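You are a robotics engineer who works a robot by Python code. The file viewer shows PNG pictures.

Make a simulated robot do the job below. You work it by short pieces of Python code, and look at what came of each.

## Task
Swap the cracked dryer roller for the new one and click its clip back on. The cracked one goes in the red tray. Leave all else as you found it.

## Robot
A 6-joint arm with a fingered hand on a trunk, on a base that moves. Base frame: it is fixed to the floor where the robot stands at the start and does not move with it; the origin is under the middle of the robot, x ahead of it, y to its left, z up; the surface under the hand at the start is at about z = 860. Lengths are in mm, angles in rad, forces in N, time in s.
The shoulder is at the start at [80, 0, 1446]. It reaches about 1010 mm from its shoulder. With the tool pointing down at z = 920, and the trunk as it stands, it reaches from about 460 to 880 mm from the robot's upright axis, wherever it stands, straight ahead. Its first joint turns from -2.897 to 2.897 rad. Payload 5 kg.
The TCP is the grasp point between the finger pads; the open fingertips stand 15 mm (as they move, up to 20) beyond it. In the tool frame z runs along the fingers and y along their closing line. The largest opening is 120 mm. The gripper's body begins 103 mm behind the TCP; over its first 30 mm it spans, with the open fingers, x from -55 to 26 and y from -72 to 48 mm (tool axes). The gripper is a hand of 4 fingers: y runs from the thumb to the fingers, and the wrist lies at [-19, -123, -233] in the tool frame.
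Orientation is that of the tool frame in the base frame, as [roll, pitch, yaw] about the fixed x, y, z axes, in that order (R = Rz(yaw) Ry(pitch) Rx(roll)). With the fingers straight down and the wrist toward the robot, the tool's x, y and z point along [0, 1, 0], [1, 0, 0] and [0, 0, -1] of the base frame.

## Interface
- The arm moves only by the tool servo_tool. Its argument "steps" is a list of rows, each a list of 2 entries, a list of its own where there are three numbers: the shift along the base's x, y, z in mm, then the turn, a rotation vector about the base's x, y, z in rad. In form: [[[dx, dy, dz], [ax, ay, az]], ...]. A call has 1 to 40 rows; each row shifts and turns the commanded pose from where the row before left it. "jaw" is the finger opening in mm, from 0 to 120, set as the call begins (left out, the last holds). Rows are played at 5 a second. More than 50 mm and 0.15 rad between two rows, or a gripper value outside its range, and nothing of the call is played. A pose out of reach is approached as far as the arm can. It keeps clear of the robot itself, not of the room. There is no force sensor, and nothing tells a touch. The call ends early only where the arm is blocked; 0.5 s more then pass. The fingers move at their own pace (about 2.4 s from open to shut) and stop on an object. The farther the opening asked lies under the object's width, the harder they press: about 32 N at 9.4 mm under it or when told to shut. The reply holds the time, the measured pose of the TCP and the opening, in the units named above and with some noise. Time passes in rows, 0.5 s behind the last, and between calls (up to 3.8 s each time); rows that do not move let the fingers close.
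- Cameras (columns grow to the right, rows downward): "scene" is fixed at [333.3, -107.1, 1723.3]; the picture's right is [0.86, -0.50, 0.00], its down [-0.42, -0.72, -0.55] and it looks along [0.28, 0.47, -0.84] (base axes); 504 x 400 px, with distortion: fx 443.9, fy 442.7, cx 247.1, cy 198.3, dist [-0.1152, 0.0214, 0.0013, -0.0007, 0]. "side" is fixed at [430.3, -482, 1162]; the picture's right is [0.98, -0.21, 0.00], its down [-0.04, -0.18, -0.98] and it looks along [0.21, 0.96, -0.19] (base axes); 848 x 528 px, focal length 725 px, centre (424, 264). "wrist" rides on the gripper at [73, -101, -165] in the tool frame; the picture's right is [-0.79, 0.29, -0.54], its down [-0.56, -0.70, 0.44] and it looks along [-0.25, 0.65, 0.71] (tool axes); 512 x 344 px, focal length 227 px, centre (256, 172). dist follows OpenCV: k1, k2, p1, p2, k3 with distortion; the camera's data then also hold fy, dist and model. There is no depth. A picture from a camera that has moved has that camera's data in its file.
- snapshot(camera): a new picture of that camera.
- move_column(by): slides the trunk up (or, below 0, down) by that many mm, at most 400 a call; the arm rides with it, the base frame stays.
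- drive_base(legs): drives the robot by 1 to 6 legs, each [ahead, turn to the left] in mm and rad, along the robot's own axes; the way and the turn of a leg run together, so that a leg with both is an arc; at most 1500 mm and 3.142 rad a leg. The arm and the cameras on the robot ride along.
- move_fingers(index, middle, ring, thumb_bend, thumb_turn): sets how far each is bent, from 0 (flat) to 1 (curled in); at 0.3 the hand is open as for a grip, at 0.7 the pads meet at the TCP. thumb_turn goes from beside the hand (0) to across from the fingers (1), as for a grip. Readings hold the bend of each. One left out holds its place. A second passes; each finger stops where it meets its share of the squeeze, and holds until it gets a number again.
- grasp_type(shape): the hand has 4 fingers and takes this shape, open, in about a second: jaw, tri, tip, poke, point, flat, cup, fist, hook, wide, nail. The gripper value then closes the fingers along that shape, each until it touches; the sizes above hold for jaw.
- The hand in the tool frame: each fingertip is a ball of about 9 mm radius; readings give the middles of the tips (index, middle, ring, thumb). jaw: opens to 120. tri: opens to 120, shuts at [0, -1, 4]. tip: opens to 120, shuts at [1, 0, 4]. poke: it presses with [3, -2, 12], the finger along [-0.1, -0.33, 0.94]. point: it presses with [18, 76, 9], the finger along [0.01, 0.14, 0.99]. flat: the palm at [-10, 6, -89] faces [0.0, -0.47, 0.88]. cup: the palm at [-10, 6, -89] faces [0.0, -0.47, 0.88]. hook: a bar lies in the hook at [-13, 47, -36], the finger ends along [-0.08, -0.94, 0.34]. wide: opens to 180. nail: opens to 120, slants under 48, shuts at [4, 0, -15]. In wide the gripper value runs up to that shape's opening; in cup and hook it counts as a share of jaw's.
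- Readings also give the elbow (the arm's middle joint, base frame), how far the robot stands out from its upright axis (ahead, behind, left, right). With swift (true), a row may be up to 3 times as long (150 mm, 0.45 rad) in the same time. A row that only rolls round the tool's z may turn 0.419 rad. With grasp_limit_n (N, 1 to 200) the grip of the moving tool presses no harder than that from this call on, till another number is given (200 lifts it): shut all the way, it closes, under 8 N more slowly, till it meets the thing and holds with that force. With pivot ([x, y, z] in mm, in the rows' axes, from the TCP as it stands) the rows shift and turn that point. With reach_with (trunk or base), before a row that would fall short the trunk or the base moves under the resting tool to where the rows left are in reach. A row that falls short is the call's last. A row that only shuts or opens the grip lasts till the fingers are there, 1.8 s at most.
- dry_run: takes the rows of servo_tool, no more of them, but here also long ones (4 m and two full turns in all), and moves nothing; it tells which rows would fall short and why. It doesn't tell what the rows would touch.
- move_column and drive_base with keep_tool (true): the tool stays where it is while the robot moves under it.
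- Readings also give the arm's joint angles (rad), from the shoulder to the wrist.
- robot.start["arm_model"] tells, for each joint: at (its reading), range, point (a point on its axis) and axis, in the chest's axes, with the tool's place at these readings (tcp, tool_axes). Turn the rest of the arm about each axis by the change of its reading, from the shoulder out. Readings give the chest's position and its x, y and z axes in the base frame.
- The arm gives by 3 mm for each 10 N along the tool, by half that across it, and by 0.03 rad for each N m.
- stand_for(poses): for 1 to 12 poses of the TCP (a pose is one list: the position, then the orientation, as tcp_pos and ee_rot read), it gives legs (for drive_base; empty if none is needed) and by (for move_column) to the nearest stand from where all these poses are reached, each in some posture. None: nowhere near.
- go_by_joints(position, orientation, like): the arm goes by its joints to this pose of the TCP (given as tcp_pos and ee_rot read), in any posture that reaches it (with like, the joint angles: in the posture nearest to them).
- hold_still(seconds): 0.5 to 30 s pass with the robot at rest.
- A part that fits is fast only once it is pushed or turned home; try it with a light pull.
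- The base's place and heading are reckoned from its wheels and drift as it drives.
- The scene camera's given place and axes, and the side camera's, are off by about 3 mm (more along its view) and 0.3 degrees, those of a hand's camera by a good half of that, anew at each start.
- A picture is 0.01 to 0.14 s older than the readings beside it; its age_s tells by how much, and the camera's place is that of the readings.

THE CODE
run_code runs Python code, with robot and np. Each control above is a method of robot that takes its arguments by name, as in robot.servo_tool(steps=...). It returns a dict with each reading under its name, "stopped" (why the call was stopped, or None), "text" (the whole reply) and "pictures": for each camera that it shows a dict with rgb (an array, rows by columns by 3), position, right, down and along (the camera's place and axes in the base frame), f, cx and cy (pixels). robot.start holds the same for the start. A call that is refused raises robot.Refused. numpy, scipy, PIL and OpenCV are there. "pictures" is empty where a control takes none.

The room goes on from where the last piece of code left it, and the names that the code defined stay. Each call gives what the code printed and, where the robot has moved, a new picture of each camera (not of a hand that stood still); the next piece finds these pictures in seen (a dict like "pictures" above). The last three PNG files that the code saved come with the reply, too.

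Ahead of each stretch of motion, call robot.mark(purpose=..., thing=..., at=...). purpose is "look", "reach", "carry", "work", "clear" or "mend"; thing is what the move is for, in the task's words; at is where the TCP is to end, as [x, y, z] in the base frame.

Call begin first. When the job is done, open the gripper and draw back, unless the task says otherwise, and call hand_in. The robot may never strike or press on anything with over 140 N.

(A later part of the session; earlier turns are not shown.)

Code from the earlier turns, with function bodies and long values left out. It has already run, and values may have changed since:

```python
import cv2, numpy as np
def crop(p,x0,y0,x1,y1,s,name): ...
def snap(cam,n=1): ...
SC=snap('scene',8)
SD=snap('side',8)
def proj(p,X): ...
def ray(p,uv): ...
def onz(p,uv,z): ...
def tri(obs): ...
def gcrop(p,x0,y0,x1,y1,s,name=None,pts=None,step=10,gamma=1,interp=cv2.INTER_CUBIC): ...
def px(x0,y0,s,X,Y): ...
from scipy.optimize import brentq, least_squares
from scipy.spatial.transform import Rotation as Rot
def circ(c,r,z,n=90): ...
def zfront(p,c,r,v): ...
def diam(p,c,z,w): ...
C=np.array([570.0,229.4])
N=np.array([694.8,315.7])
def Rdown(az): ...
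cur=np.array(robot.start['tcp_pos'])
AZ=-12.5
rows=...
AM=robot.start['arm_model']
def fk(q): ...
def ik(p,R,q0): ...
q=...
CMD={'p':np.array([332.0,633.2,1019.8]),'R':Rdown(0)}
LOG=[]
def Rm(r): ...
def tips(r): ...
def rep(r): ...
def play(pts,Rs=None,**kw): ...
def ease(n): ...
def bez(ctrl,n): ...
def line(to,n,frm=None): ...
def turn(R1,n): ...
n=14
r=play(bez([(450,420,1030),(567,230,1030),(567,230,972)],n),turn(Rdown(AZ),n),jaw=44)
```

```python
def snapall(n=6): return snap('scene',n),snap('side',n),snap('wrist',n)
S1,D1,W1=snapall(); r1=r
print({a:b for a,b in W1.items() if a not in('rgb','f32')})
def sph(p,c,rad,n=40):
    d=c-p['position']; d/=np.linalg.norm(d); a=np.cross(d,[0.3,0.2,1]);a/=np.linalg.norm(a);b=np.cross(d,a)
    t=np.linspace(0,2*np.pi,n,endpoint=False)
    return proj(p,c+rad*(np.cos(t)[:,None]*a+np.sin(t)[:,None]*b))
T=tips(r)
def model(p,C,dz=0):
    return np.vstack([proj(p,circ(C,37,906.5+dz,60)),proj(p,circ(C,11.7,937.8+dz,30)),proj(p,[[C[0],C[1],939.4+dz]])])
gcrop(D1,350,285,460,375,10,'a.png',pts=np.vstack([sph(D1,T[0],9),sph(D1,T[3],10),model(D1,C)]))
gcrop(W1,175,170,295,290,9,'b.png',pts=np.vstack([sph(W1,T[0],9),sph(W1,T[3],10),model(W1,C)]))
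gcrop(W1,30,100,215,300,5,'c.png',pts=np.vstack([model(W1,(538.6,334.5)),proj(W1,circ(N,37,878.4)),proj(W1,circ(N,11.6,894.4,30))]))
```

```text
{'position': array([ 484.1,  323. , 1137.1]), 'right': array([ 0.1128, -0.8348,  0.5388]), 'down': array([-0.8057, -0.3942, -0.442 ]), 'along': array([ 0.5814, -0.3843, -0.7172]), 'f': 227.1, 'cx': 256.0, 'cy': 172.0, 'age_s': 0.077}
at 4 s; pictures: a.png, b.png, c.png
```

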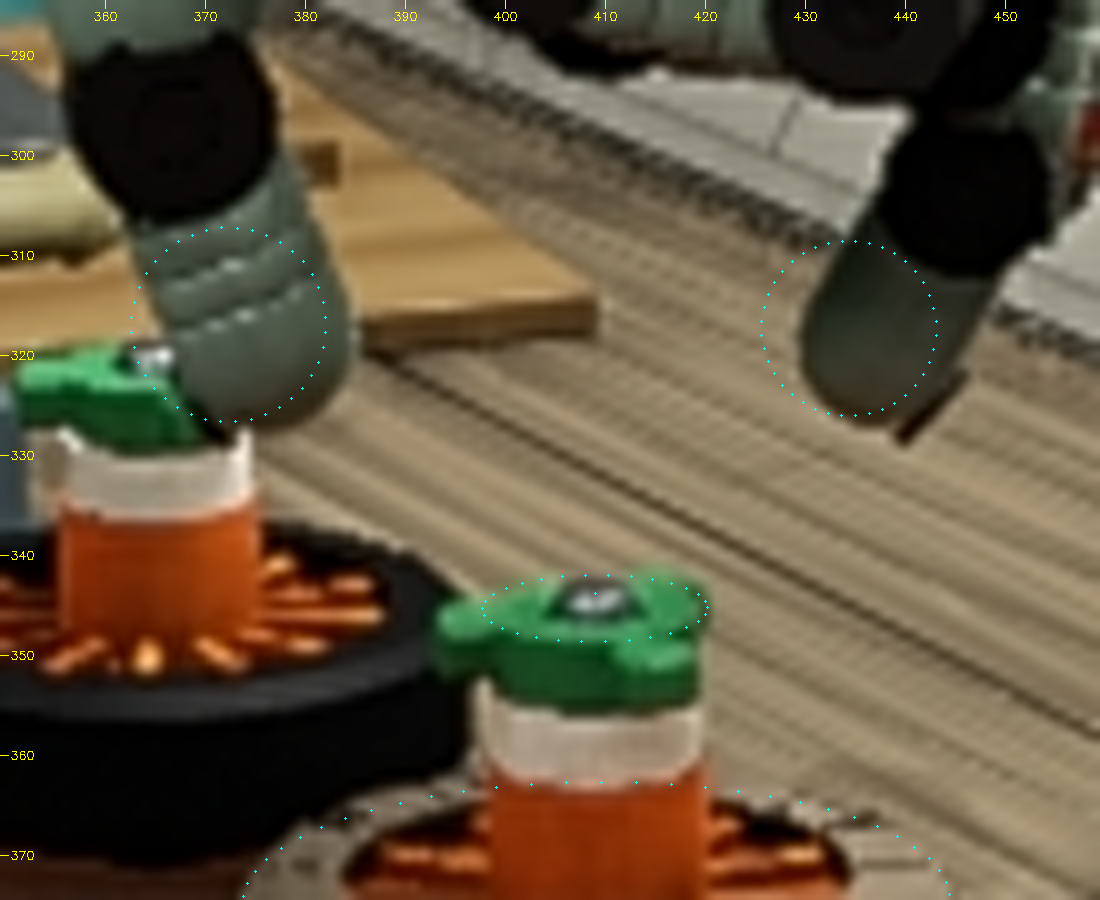

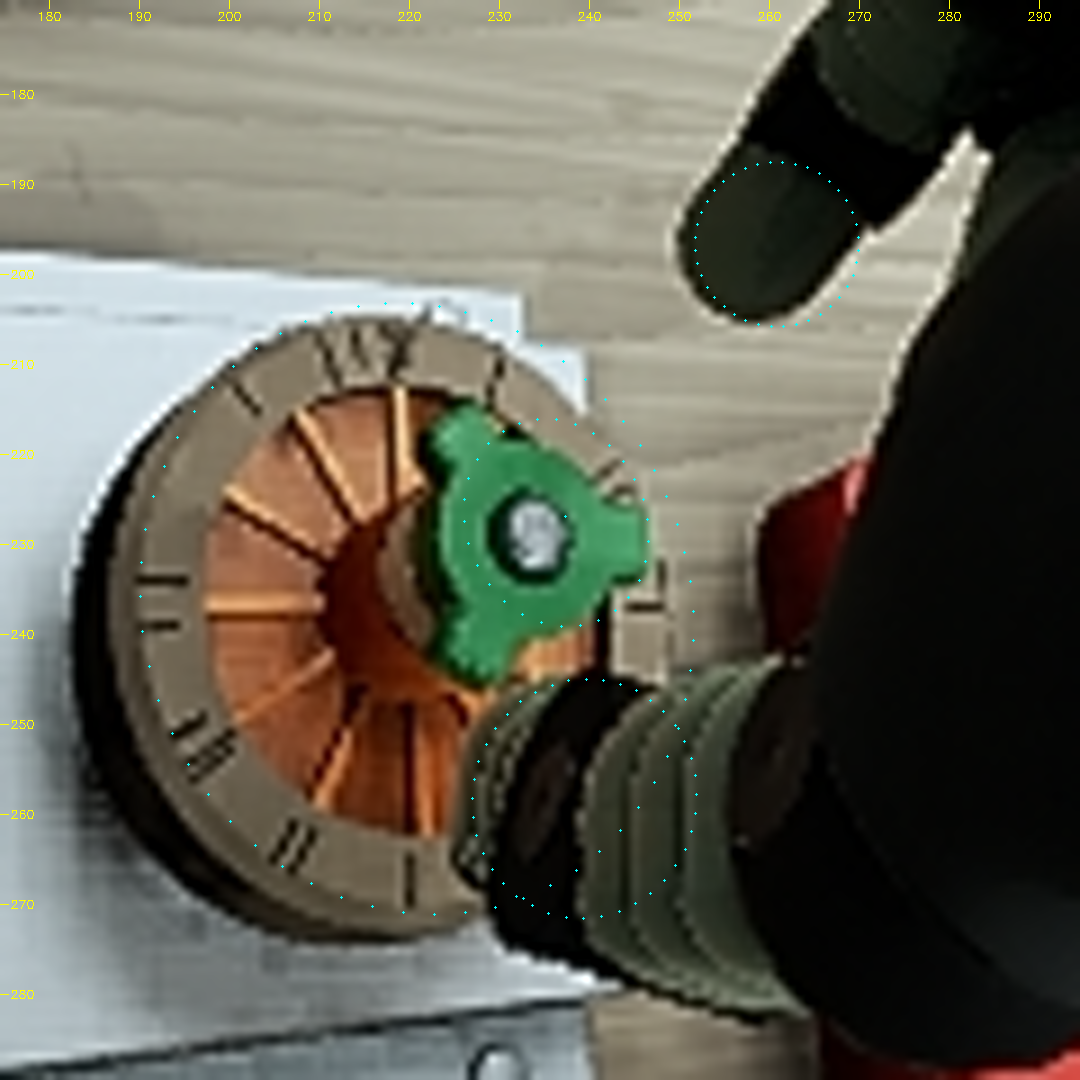

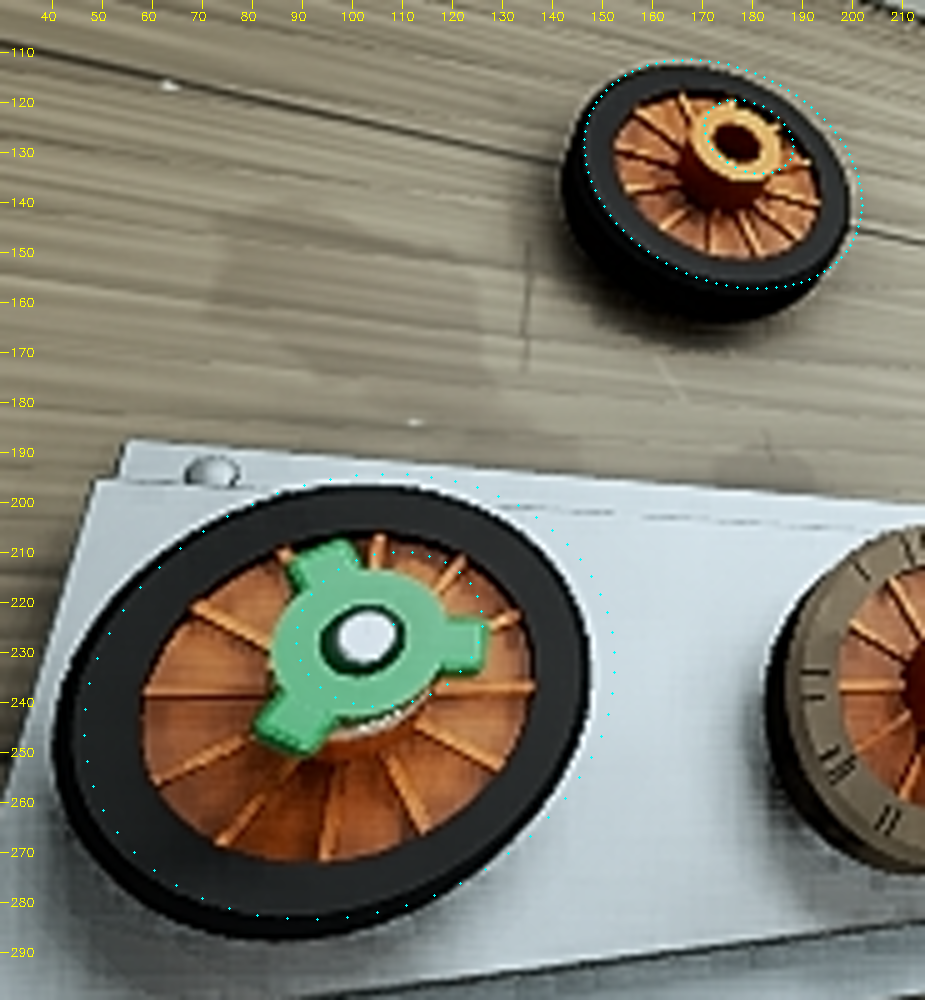

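```python
gcrop(W1,5,180,255,340,5,'a.png',gamma=1.2)
gcrop(SC,188,195,305,297,10,'b.png')
gcrop(SD,300,355,480,440,7,'c.png',gamma=0.7)
```

```text
at 4 s; pictures: a.png, b.png, c.png
```

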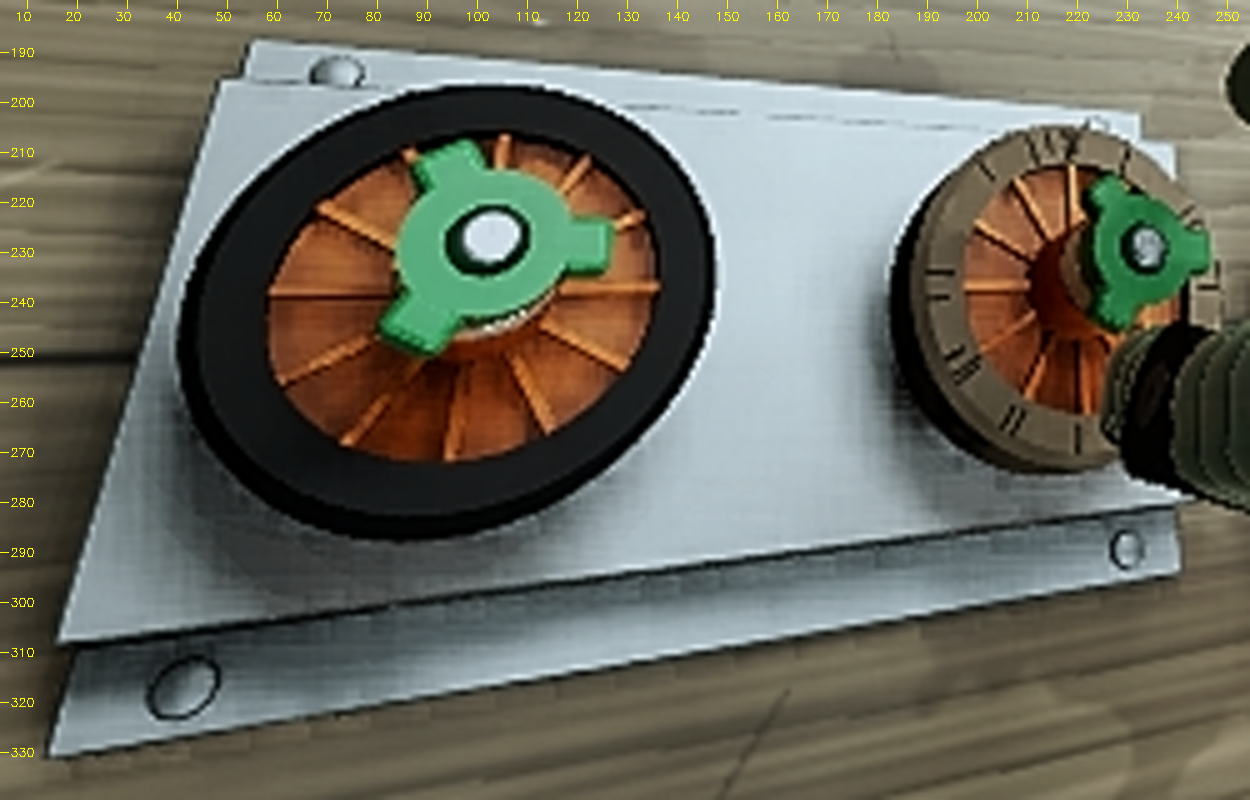

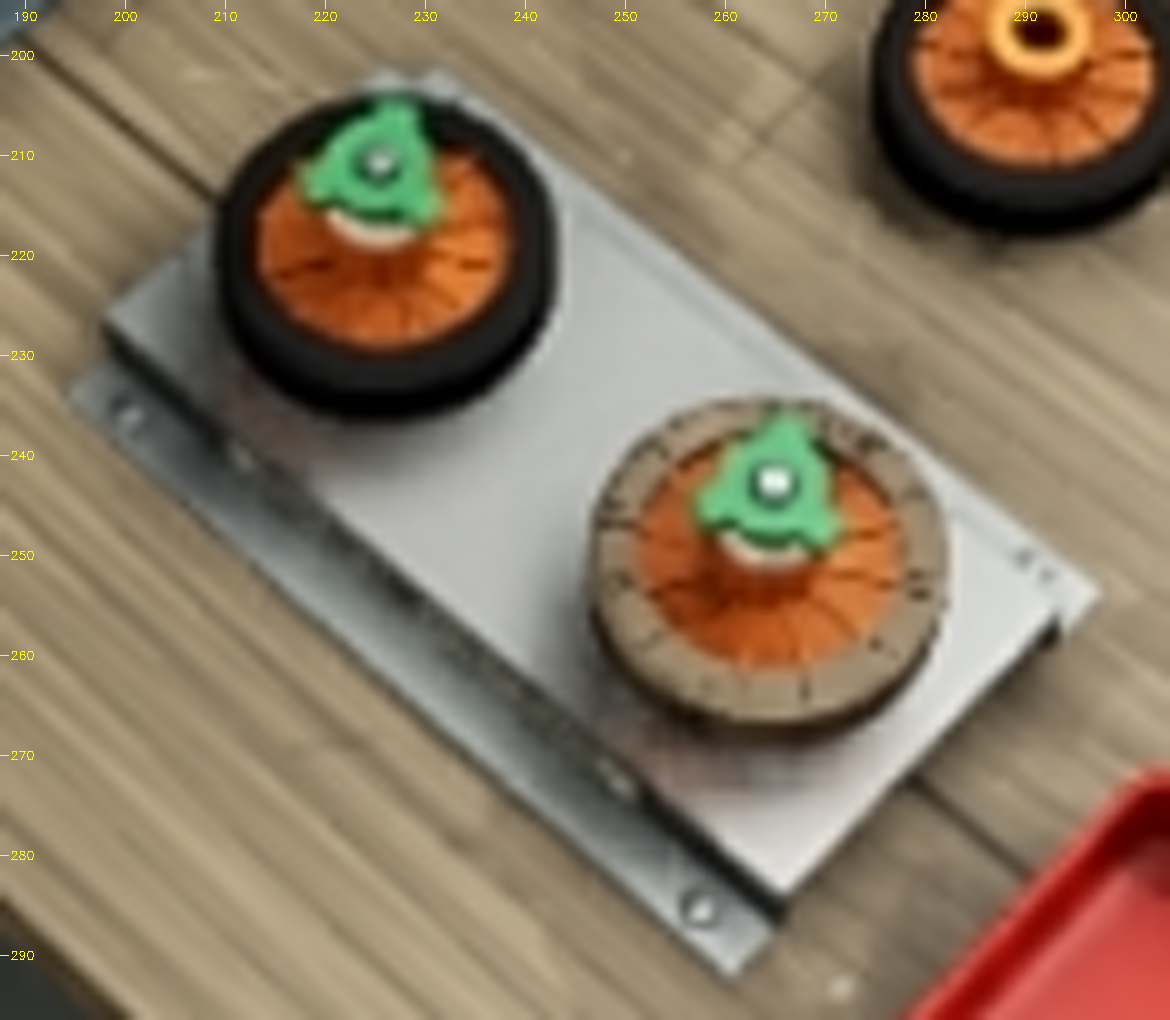

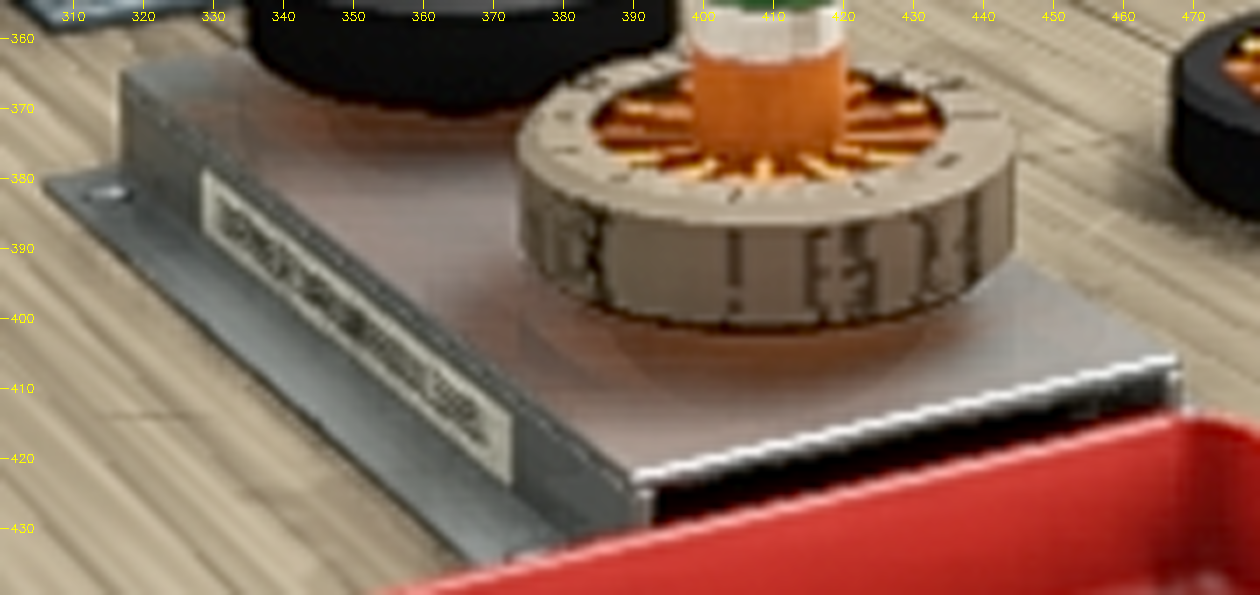

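```python
def adj(p,x):
    q=dict(p); B=np.stack([p['right'],p['down'],p['along']],1)
    q['position']=p['position']+B@x[:3]
    B2=B@Rot.from_rotvec(x[3:6]).as_matrix()
    q['right'],q['down'],q['along']=B2.T
    if 'dist' not in p: q['cx']=p['cx']-.5;q['cy']=p['cy']-.5
    return q
w=lambda X,Y:px(5,180,5,X,Y); s=lambda X,Y:px(188,195,10,X,Y); d=lambda X,Y:px(300,355,7,X,Y)
OBS={ # name: list of (cam, pic, uv)
'shaft':[('s',SC,(264.9,242.6)),('d',SD,(408.9,344.3)),('w',W1,(234.0,228.8))],
'shaft2':[('s',SC,s(380,163)),('d',SD,(364.9,320.3)),('w',W1,w(491,236))],
'newhub':[('s',SC,s(1040,31)),('d',SD,(497.3,352.8)),('w',W1,(176.9,128.1))],
'pNL':[('s',SC,s(101,318)),('d',SD,d(119,72)),('w',W1,w(57,642))],
'pNR':[('s',SC,s(782,898)),('d',SD,d(633,476))],
'pFR':[('s',SC,s(1058,615)),('d',SD,d(1180,356)),('w',W1,w(1175,144))],
'pFL':[('w',W1,w(220,79)),('s',SC,s(382,66))],
'fNL':[('s',SC,s(65,393)),('d',SD,d(42,182)),('w',W1,w(48,757))],
'fNR':[('s',SC,s(735,980)),('w',W1,w(1182,573))],
'fFR':[('s',SC,s(1103,594)),('w',W1,w(1140,114))],
'fFL':[('s',SC,s(436,66)),('w',W1,w(252,40))],
'rNL':[('s',SC,s(126,412)),('d',SD,d(108,192)),('w',W1,w(184,687))],
'rNR':[('s',SC,s(699,908)),('w',W1,w(1127,550))],
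}
KN=[('d',D1,tips(r1)[3],(375.2,318.2),.6),('d',D1,tips(r1)[0],(437.0,318.3),1.0),('w',W1,tips(r1)[0],(258.7,197.2),.8),('w',W1,tips(r1)[3],(237.3,258.5),1.5)]
def BA(show=True):
    names=list(OBS); X0=[tri([(p,uv) for c,p,uv in OBS[n]])[0] for n in names]
    ci={'s':0,'d':6,'w':12}
    sig=np.r_[[2,2,4],[.004]*3,[2,2,4],[.004]*3,[1.2,1.2,2],[.0025]*3]
    def f(x):
        res=list(x[:18]/sig); X=dict(zip(names,x[18:].reshape(-1,3)))
        for n in names:
            for c,p,uv in OBS[n]: res+=list((proj(adj(p,x[ci[c]:ci[c]+6]),X[n])[0]-uv)/.45)
        for c,p,Xk,uv,sg in KN: res+=list((proj(adj(p,x[ci[c]:ci[c]+6]),Xk)[0]-uv)/sg)
        for grp in (['shaft','shaft2'],['pNL','pNR','pFR','pFL'],['fNL','fNR','fFR','fFL']):
            z=np.array([X[g][2] for g in grp]); res+=list((z-z.mean())/.2)
        return np.array(res)
    o=least_squares(f,np.r_[np.zeros(18),np.ravel(X0)],x_scale='jac')
    x=o.x; cov=np.linalg.inv(o.jac.T@o.jac); sd=np.sqrt(np.diag(cov))
    if show:
        print('rms',np.sqrt(np.mean(o.fun**2))); print(x[:18].reshape(3,6).round(4))
        for i,n in enumerate(names): print(n,x[18+3*i:21+3*i].round(1),sd[18+3*i:21+3*i].round(1))
        for c,p,Xk,uv,sg in KN: print(c,(proj(adj(p,x[ci[c]:ci[c]+6]),Xk)[0]-uv).round(1))
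    return {c:x[i:i+6] for c,i in ci.items()},dict(zip(names,x[18:].reshape(-1,3)))
CAL,PT=BA()
As=lambda p:adj(p,CAL['s']); Ad=lambda p:adj(p,CAL['d']); Aw=lambda p:adj(p,CAL['w'])
C=PT['shaft'][:2];N=PT['newhub'][:2]
for n,rr,v in [('rim top',37,386.2),('rim bot',37,402),('spacer bot',11.5,363),('clip bot',11.5,355.5),('clip top',11.5,348.6)]:
    print(n,round(zfront(Ad(SD),C,rr,v),1))
for n,rr,v in [('rim top',37,375.7),('rim bot',37,389),('hub top',11.5,355.5)]:
    print('new',n,round(zfront(Ad(SD),N,rr,v),1))
zc=zfront(Ad(SD),C,11.5,348.6)
for uv in [w(391,322),w(435,357),w(478,140),w(412,163),w(612,220),w(607,275),w(395,250),w(540,178)]:
    dd=onz(Aw(W1),uv,zc)-PT['shaft2']; print(dd.round(1),np.hypot(*dd[:2]).round(1),np.degrees(np.arctan2(dd[1],dd[0])).round(1))
```

```text
rms 0.39518198741017024
[[-1.1281e+00 -2.0040e-01 -5.6600e-01  1.0000e-04 -2.8000e-03  1.0000e-04]
 [-1.5471e+00 -6.8400e-02  2.0235e+00  1.7000e-03 -1.9000e-03  2.6000e-03]
 [ 1.1327e+00 -6.4560e-01 -1.4448e+00  1.2000e-03  5.0000e-04 -1.2000e-03]]
shaft [567.6 231.  939.7] [0.5 0.7 0.6]
shaft2 [536.  336.4 939.6] [0.6 0.8 0.6]
newhub [692.  317.  894.9] [0.9 0.9 0.9]
pNL [480.3 366.  879.7] [0.6 1.  0.8]
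pNR [537.4 174.9 879.7] [0.6 1.1 0.8]
pFR [622.9 200.4 879.7] [0.7 0.8 0.8]
pFL [565.4 392.  879.7] [0.7 1.  0.8]
fNL [466.1 361.8 862.3] [0.7 1.  0.9]
fNR [523.4 170.5 862.3] [0.7 0.9 0.9]
fFR [637.8 205.2 862.3] [0.9 0.9 0.9]
fFL [580.1 396.3 862.3] [0.8 1.1 0.9]
rNL [476.6 350.1 863.8] [0.6 0.9 1. ]
rNR [525.4 187.1 863.3] [0.7 0.9 1.6]
d [-0.4 -0.1]
d [-0.1 -0. ]
w [ 0.3 -0.3]
w [ 0.2 -0.6]
rim top 907.7
rim bot 891.1
spacer bot 923.3
clip bot 931.3
clip top 938.7
new rim top 879.3
new rim bot 863.2
new hub top 895.3
[-14.3   6.1  -0.9] 15.5 156.9
[-17.3  -0.9  -0.9] 17.3 -177.1
[13.3  7.9 -0.9] 15.5 30.8
[ 7.2 14.  -0.9] 15.7 62.6
[  7.4 -14.   -0.9] 15.9 -62.0
[ -0.7 -16.7  -0.9] 16.7 -92.3
[-5.  10.1 -0.9] 11.3 116.3
[10.5 -2.1 -0.9] 10.7 -11.5
at 4 s; pictures: none, as the robot has not moved
```

```python
def camB(p): return np.stack([p['right'],p['down'],p['along']],1)
p=robot.start['pictures']['wrist']; R0=Rm(robot.start)
camT=R0.T@(p['position']-robot.start['tcp_pos']); camR=R0.T@camB(p); print(camT,camR)
p=r1['pictures']['wrist']; R0=Rm(r1)
print(R0.T@(p['position']-r1['tcp_pos']),R0.T@camB(p))
def toolpose(p):
    R=camB(p)@camR.T; return p['position']-R@camT,R
print(p['position'])
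for i in range(5):
    p=snap('wrist'); a,b=toolpose(p); print(p['position'],a.round(2),Rot.from_matrix(b).as_euler('xyz').round(4))
```

```text
[  74.18461231 -101.46091754 -165.48605835] [[-0.78772608 -0.56189855 -0.25239541]
 [ 0.29074974 -0.70041408  0.65187697]
 [-0.54311578  0.4401233   0.71503442]]
Traceback (most recent call last):
  File "code9", line 5, in <module>
    p=r1['pictures']['wrist']; R0=Rm(r1)
      ~~~~~~~~~~~~~~^^^^^^^^^
KeyError: 'wrist'
at 4 s; pictures: none, as the robot has not moved
```

```python
print(r1['pictures'].keys())
def toolpose(p):
    R=camB(p)@camR.T; return p['position']-R@camT,R
for p in [seen['wrist']]+[snap('wrist') for i in range(4)]:
    a,b=toolpose(p); print(p['position'],a.round(2),Rot.from_matrix(b).as_euler('xyz').round(4))
print(robot.dry_run(steps=[[[0,0,0],[0,0,0]]])['text'])
```

```text
dict_keys([])
[ 484.1  323.  1137.1] [567.01 229.4  971.12] [-3.1403 -0.005   1.3519]
[ 484.1  323.  1137.1] [567.01 229.4  971.12] [-3.1403 -0.005   1.3519]
[ 484.1  323.  1137.1] [567.01 229.4  971.12] [-3.1403 -0.005   1.3519]
[ 484.1  323.  1137.1] [567.01 229.4  971.12] [-3.1403 -0.005   1.3519]
[ 484.1  323.  1137.1] [567.01 229.4  971.12] [-3.1403 -0.005   1.3519]
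every row is in reach
fingertips at the last pose, as now bent (base frame): [[597.0, 223.0, 968.0], [560.0, 220.0, 1028.0], [552.0, 199.0, 1037.0], [535.0, 237.0, 968.0]]
at 4 s; pictures: scene, wrist, side
```

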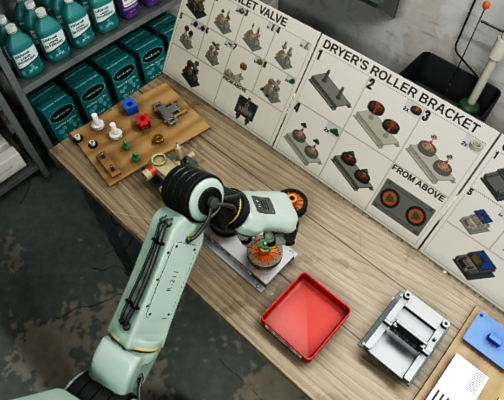

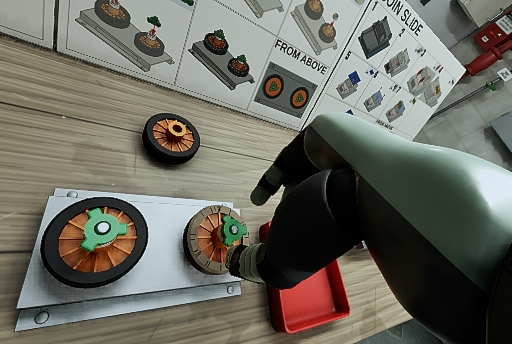

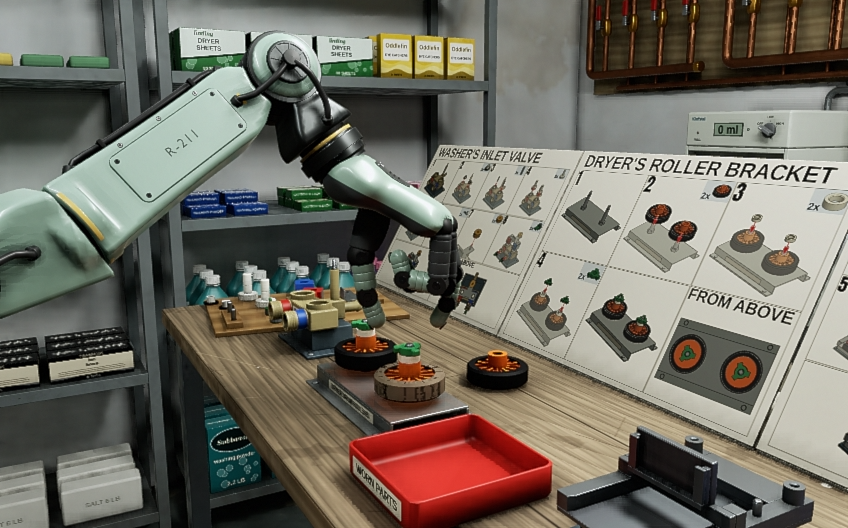

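```python
def stips(W,r):
    a,b=toolpose(W); return a+np.array(r['fingertips'])@b.T
T1=stips(W1,r1); print(T1[[0,3]].round(1))
KN=[('d',D1,T1[3],(375.2,318.2),.6),('d',D1,T1[0],(437.0,318.3),1.0),('w',W1,T1[0],(258.7,197.2),.8),('w',W1,T1[3],(237.3,258.5),1.5)]
CAL,PT=BA()
C=PT['shaft'][:2];N=PT['newhub'][:2]
for n,rr,v in [('rim top',37,386.2),('rim bot',37,402),('spacer bot',11.5,363),('clip bot',11.5,355.5),('clip top',11.5,348.6)]:
    print(n,round(zfront(Ad(SD),C,rr,v),1))
for n,rr,v in [('rim top',37,375.7),('rim bot',37,389),('hub top',11.5,355.5)]:
    print('new',n,round(zfront(Ad(SD),N,rr,v),1))
```

```text
[[597.1 223.  966.9]
 [534.7 236.6 967.2]]
rms 0.37296746812567466
[[-8.1410e-01 -2.0150e-01 -6.3380e-01  1.0000e-04 -1.8000e-03  0.0000e+00]
 [-8.0890e-01  3.5650e-01  1.1431e+00  1.0000e-03 -8.0000e-04  2.6000e-03]
 [ 8.6000e-01 -1.2394e+00 -2.1600e-02  1.7000e-03  6.0000e-04 -8.0000e-04]]
shaft [569.1 230.9 938.5] [0.5 0.7 0.6]
shaft2 [537.5 336.4 938.4] [0.6 0.8 0.6]
newhub [693.8 316.9 893.6] [0.9 0.9 0.9]
pNL [481.7 366.  878.4] [0.6 1.  0.8]
pNR [538.8 174.7 878.4] [0.6 1.1 0.8]
pFR [624.5 200.2 878.4] [0.7 0.8 0.8]
pFL [566.9 392.1 878.4] [0.7 1.  0.8]
fNL [467.6 361.8 861. ] [0.7 1.  0.9]
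fNR [524.9 170.3 860.9] [0.7 0.9 0.9]
fFR [639.5 205.  861. ] [0.9 0.9 0.9]
fFL [581.7 396.4 861. ] [0.8 1.1 0.9]
rNL [478.  350.2 862.5] [0.6 0.9 1. ]
rNR [526.9 186.9 862. ] [0.7 1.  1.6]
d [-0.3 -0. ]
d [ 0. -0.]
w [ 0.3 -0.4]
w [ 0.  -0.9]
rim top 906.5
rim bot 889.8
spacer bot 922.1
clip bot 930.2
clip top 937.5
new rim top 877.9
new rim bot 861.8
new hub top 894.0
at 4 s; pictures: none, as the robot has not moved
```

```python
def lin(to,n):
    a=CMD['p']; return [a+(np.array(to,float)-a)*e for e in ease(n)]
def look(r,n=5):
    S,D,W=snapall(n); a,b=toolpose(W); T=stips(W,r)
    print('settled tcp',a.round(1),Rot.from_matrix(b).as_euler('xyz').round(4),'index',T[0].round(1),'thumb',T[3].round(1))
    return S,D,W,T
def views(S,D,W,T,X,pts=None,half=40,gam=0.8):
    # zoomed views round point X with overlay of 3D points
    for p,name,h,sc in ((Ad(D),'a.png',half,int(480/half)),(Aw(W),'b.png',half,int(480/half)),(As(S),'c.png',int(half*.6),int(480/(half*.6)))):
        u,v=proj(p,X)[0].round().astype(int)
        H,Wd=p['rgb'].shape[:2]
        P=None if pts is None else proj(p,pts)
        gcrop(p,max(u-h,0),max(v-h,0),min(u+h,Wd),min(v+h,H),sc,name,pts=P,gamma=gam)
robot.mark(purpose='reach',thing='clip of the cracked roller',at=[566.6,231.5,939.2])
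r=play(lin((566.6,232.0,940.0),4),jaw=37)
S2,D2,W2,T2=look(r); r2=r
views(S2,D2,W2,T2,[C[0],C[1],935],np.vstack([circ(C,11,937.5,24),T2[[0,3]]]))
```

```text
t 5.4 stopped None tcp [566.4, 231.8, 939.9] cmd [566.6 232.  940. ] rot [-3.138, -0.003, 1.352] w 37.0
 tips tool [[1.0, 28.2, 4.5], [-11.0, -4.7, -55.2], [-32.8, -7.4, -65.0], [0.4, -29.0, 3.9]] bend [0.57, 0.93, 0.95, 0.59, 1.0]
 index [594.1 226.7 935.3] thumb [538.2 238.5 936.1] mid [566.1 232.6 935.7] chest [0.4, 0.3, 1446.0]
settled tcp [567.  229.7 938.7] [-3.1411 -0.0049  1.3511] index [594.8 224.5 934.2] thumb [538.8 236.4 934.8]
at 5 s; pictures: scene, wrist, side, a.png, b.png, c.png
```

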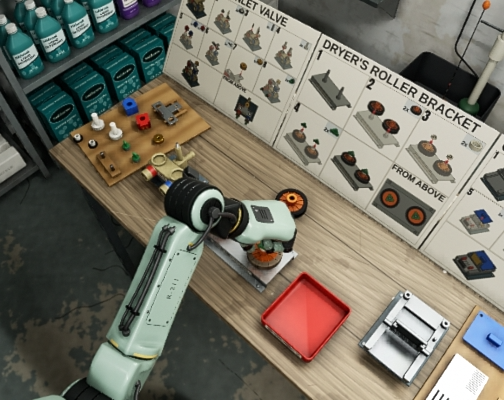

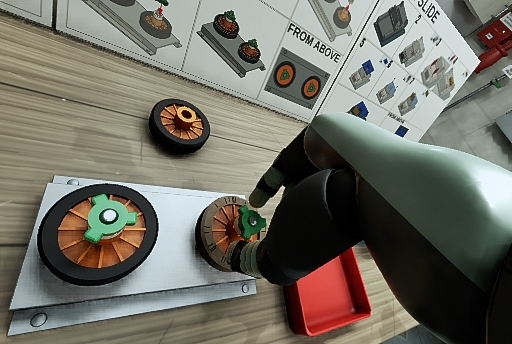

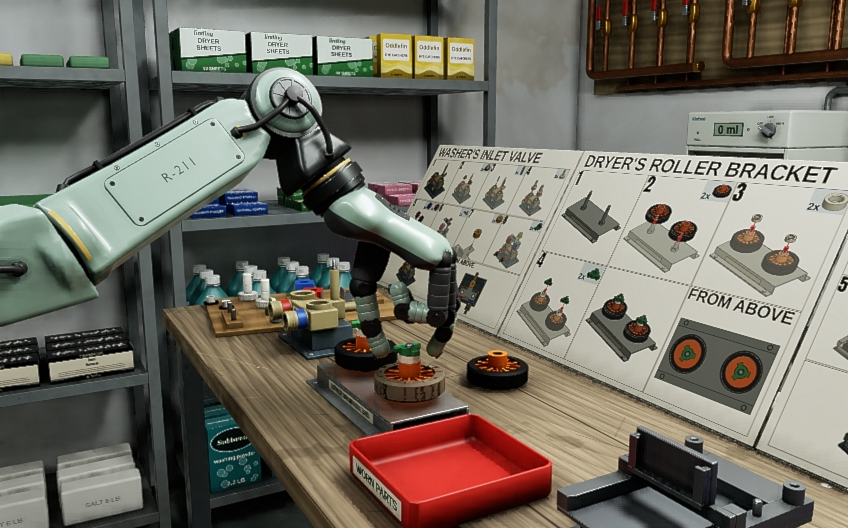

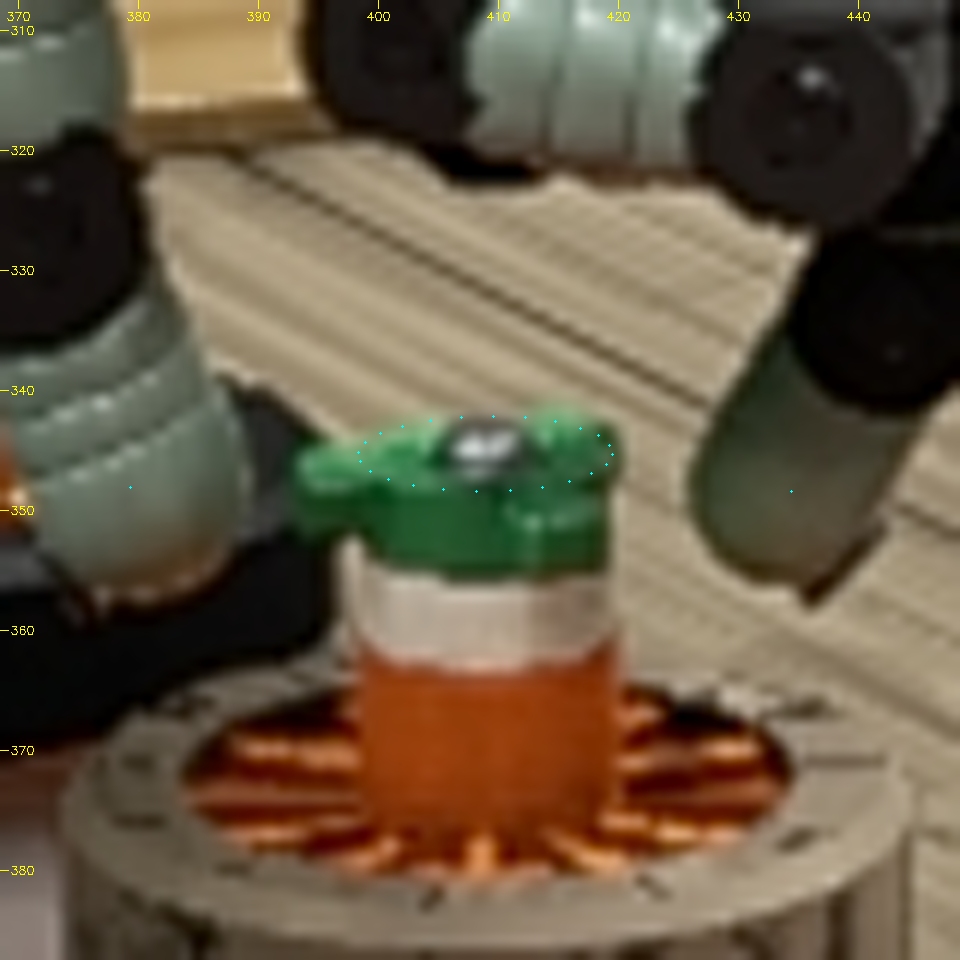

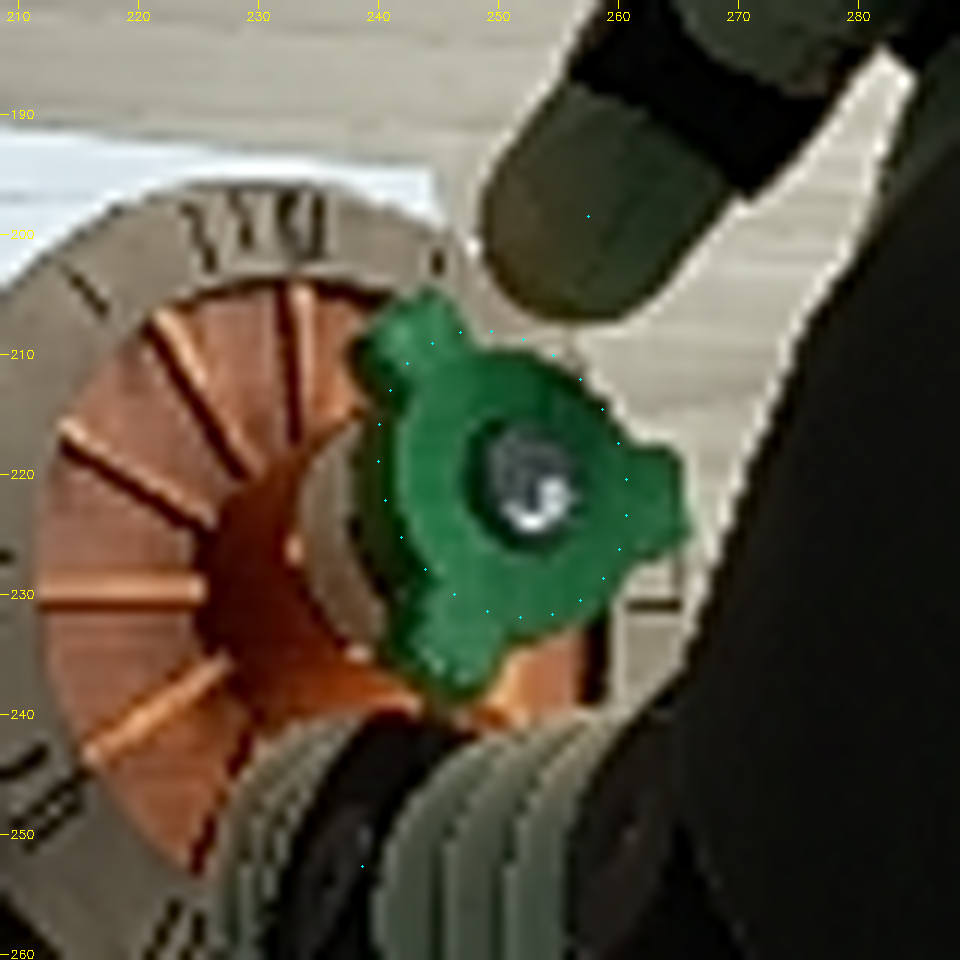

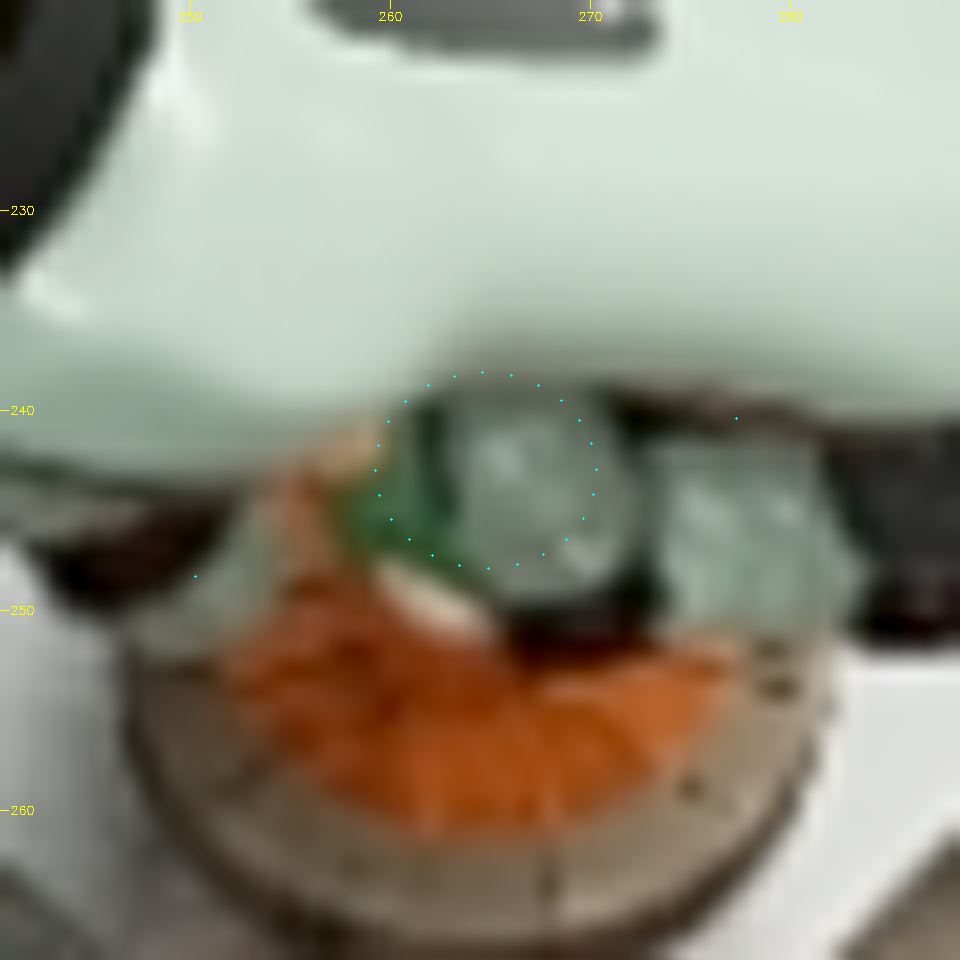

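```python
def toolcam():
    p={'position':camT,'right':camR[:,0],'down':camR[:,1],'along':camR[:,2],'f':227.1,'cx':256.,'cy':172.}
    return Aw(p)
TC=toolcam()
print('pred index/thumb',proj(TC,np.array(r2['fingertips'])[[0,3]]).round(1))
for zt in (0.5,1.2,2): print(zt,onz(TC,(252.6,221.3),zt).round(1),'lobe',onz(TC,(245.2,237.3),zt).round(1))
gcrop(W2,0,170,265,340,5,'a.png',gamma=1.2)
gcrop(W2,140,90,220,160,12,'b.png')
```

```text
pred index/thumb [[257.5 198.6]
 [238.7 252.7]]
0.5 [-0.4  1.   0.5] lobe [  1.1 -16.    0.5]
1.2 [-0.7  1.4  1.2] lobe [  0.8 -15.7   1.2]
2 [-1.1  1.9  2. ] lobe [  0.4 -15.3   2. ]
at 5 s; pictures: a.png, b.png
```

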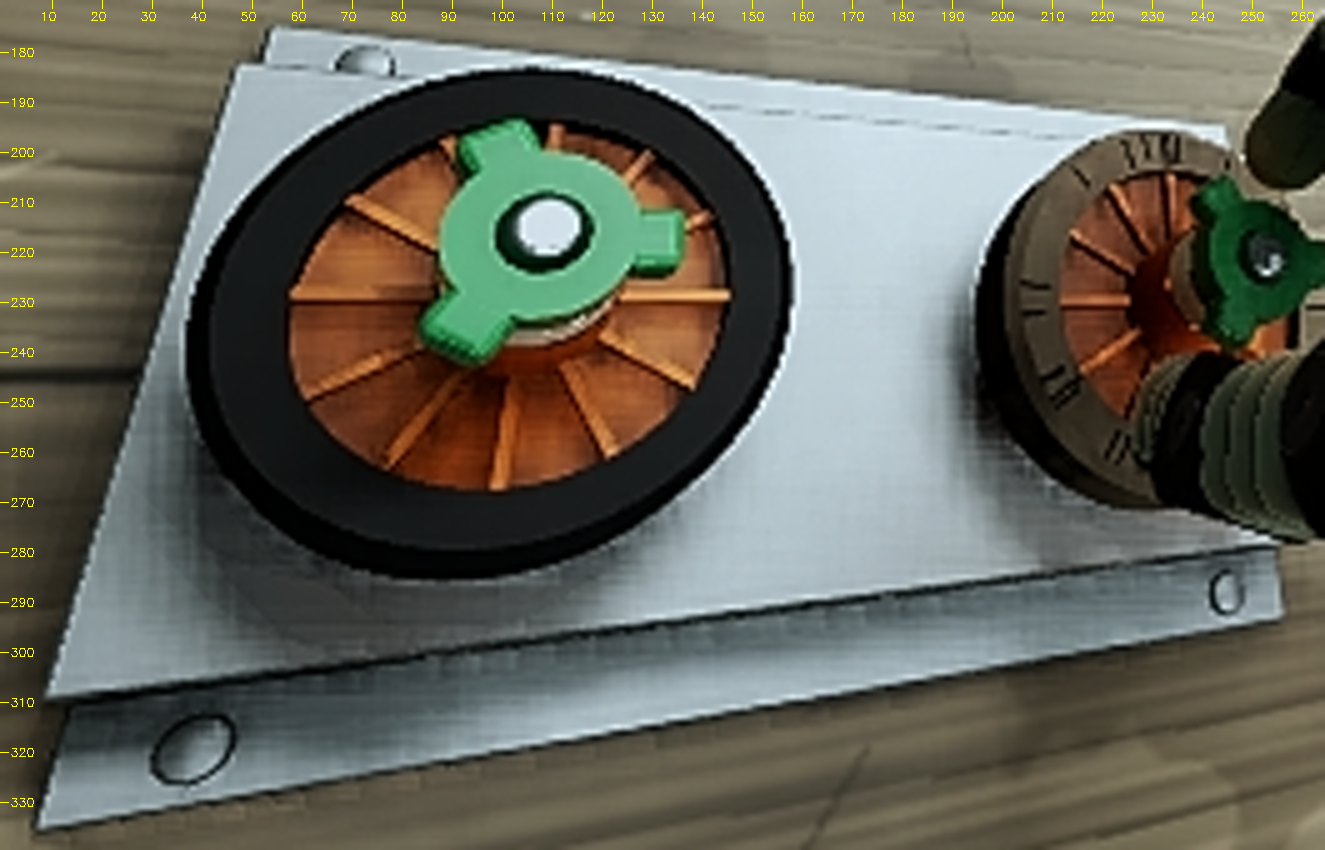

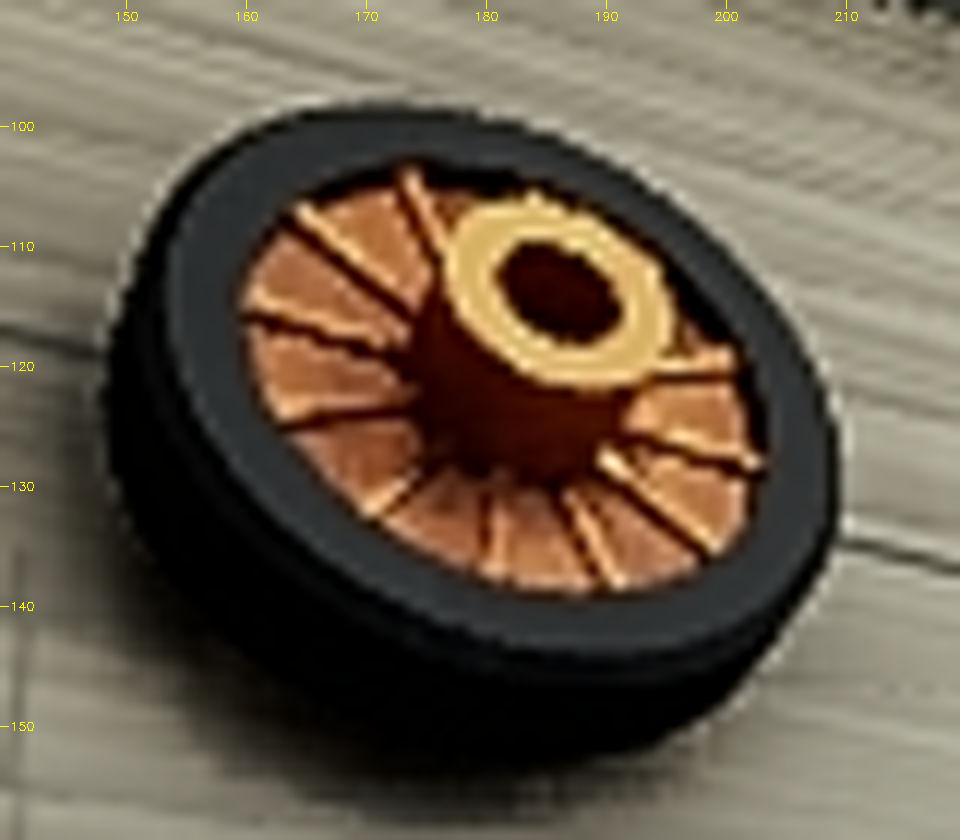

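```python
r=play([(565.3,231.5,940.7)]*2)
r=play([CMD['p']],jaw=0,grasp_limit_n=28)
S3,D3,W3,T3=look(r); r3=r
views(S3,D3,W3,T3,[C[0],C[1],935],np.vstack([circ(C,11,937.5,24),T3[[0,3]]]))
```

```text
t 6.2 stopped None tcp [564.0, 231.9, 939.3] cmd [565.3 231.5 940.7] rot [-3.138, -0.003, 1.354] w 37.0
 tips tool [[1.0, 28.2, 4.5], [-11.0, -4.7, -55.2], [-32.8, -7.4, -65.0], [0.4, -29.0, 3.9]] bend [0.57, 0.93, 0.95, 0.59, 1.0]
 index [591.7 226.8 934.7] thumb [535.8 238.5 935.5] mid [563.7 232.7 935.1] chest [0.4, 0.4, 1446.0]
t 7.7 stopped None tcp [564.5, 233.0, 940.4] cmd [565.3 231.5 940.7] rot [-3.14, -0.005, 1.354] w 21.7
 tips tool [[8.2, 17.0, 4.8], [-11.6, -4.5, -62.2], [-32.1, -8.0, -70.8], [-6.2, -18.9, 1.6]] bend [0.65, 0.97, 0.98, 0.63, 1.0]
 index [582.9 237.4 935.6] thumb [544.7 231.  938.8] mid [563.8 234.2 937.2] chest [-0.1, 0.2, 1446.0]
settled tcp [565.4 232.1 941.4] [ 3.1406 -0.0067  1.3508] index [583.8 236.4 936.7] thumb [545.6 230.2 939.8]
at 8 s; pictures: scene, wrist, side, a.png, b.png, c.png
```

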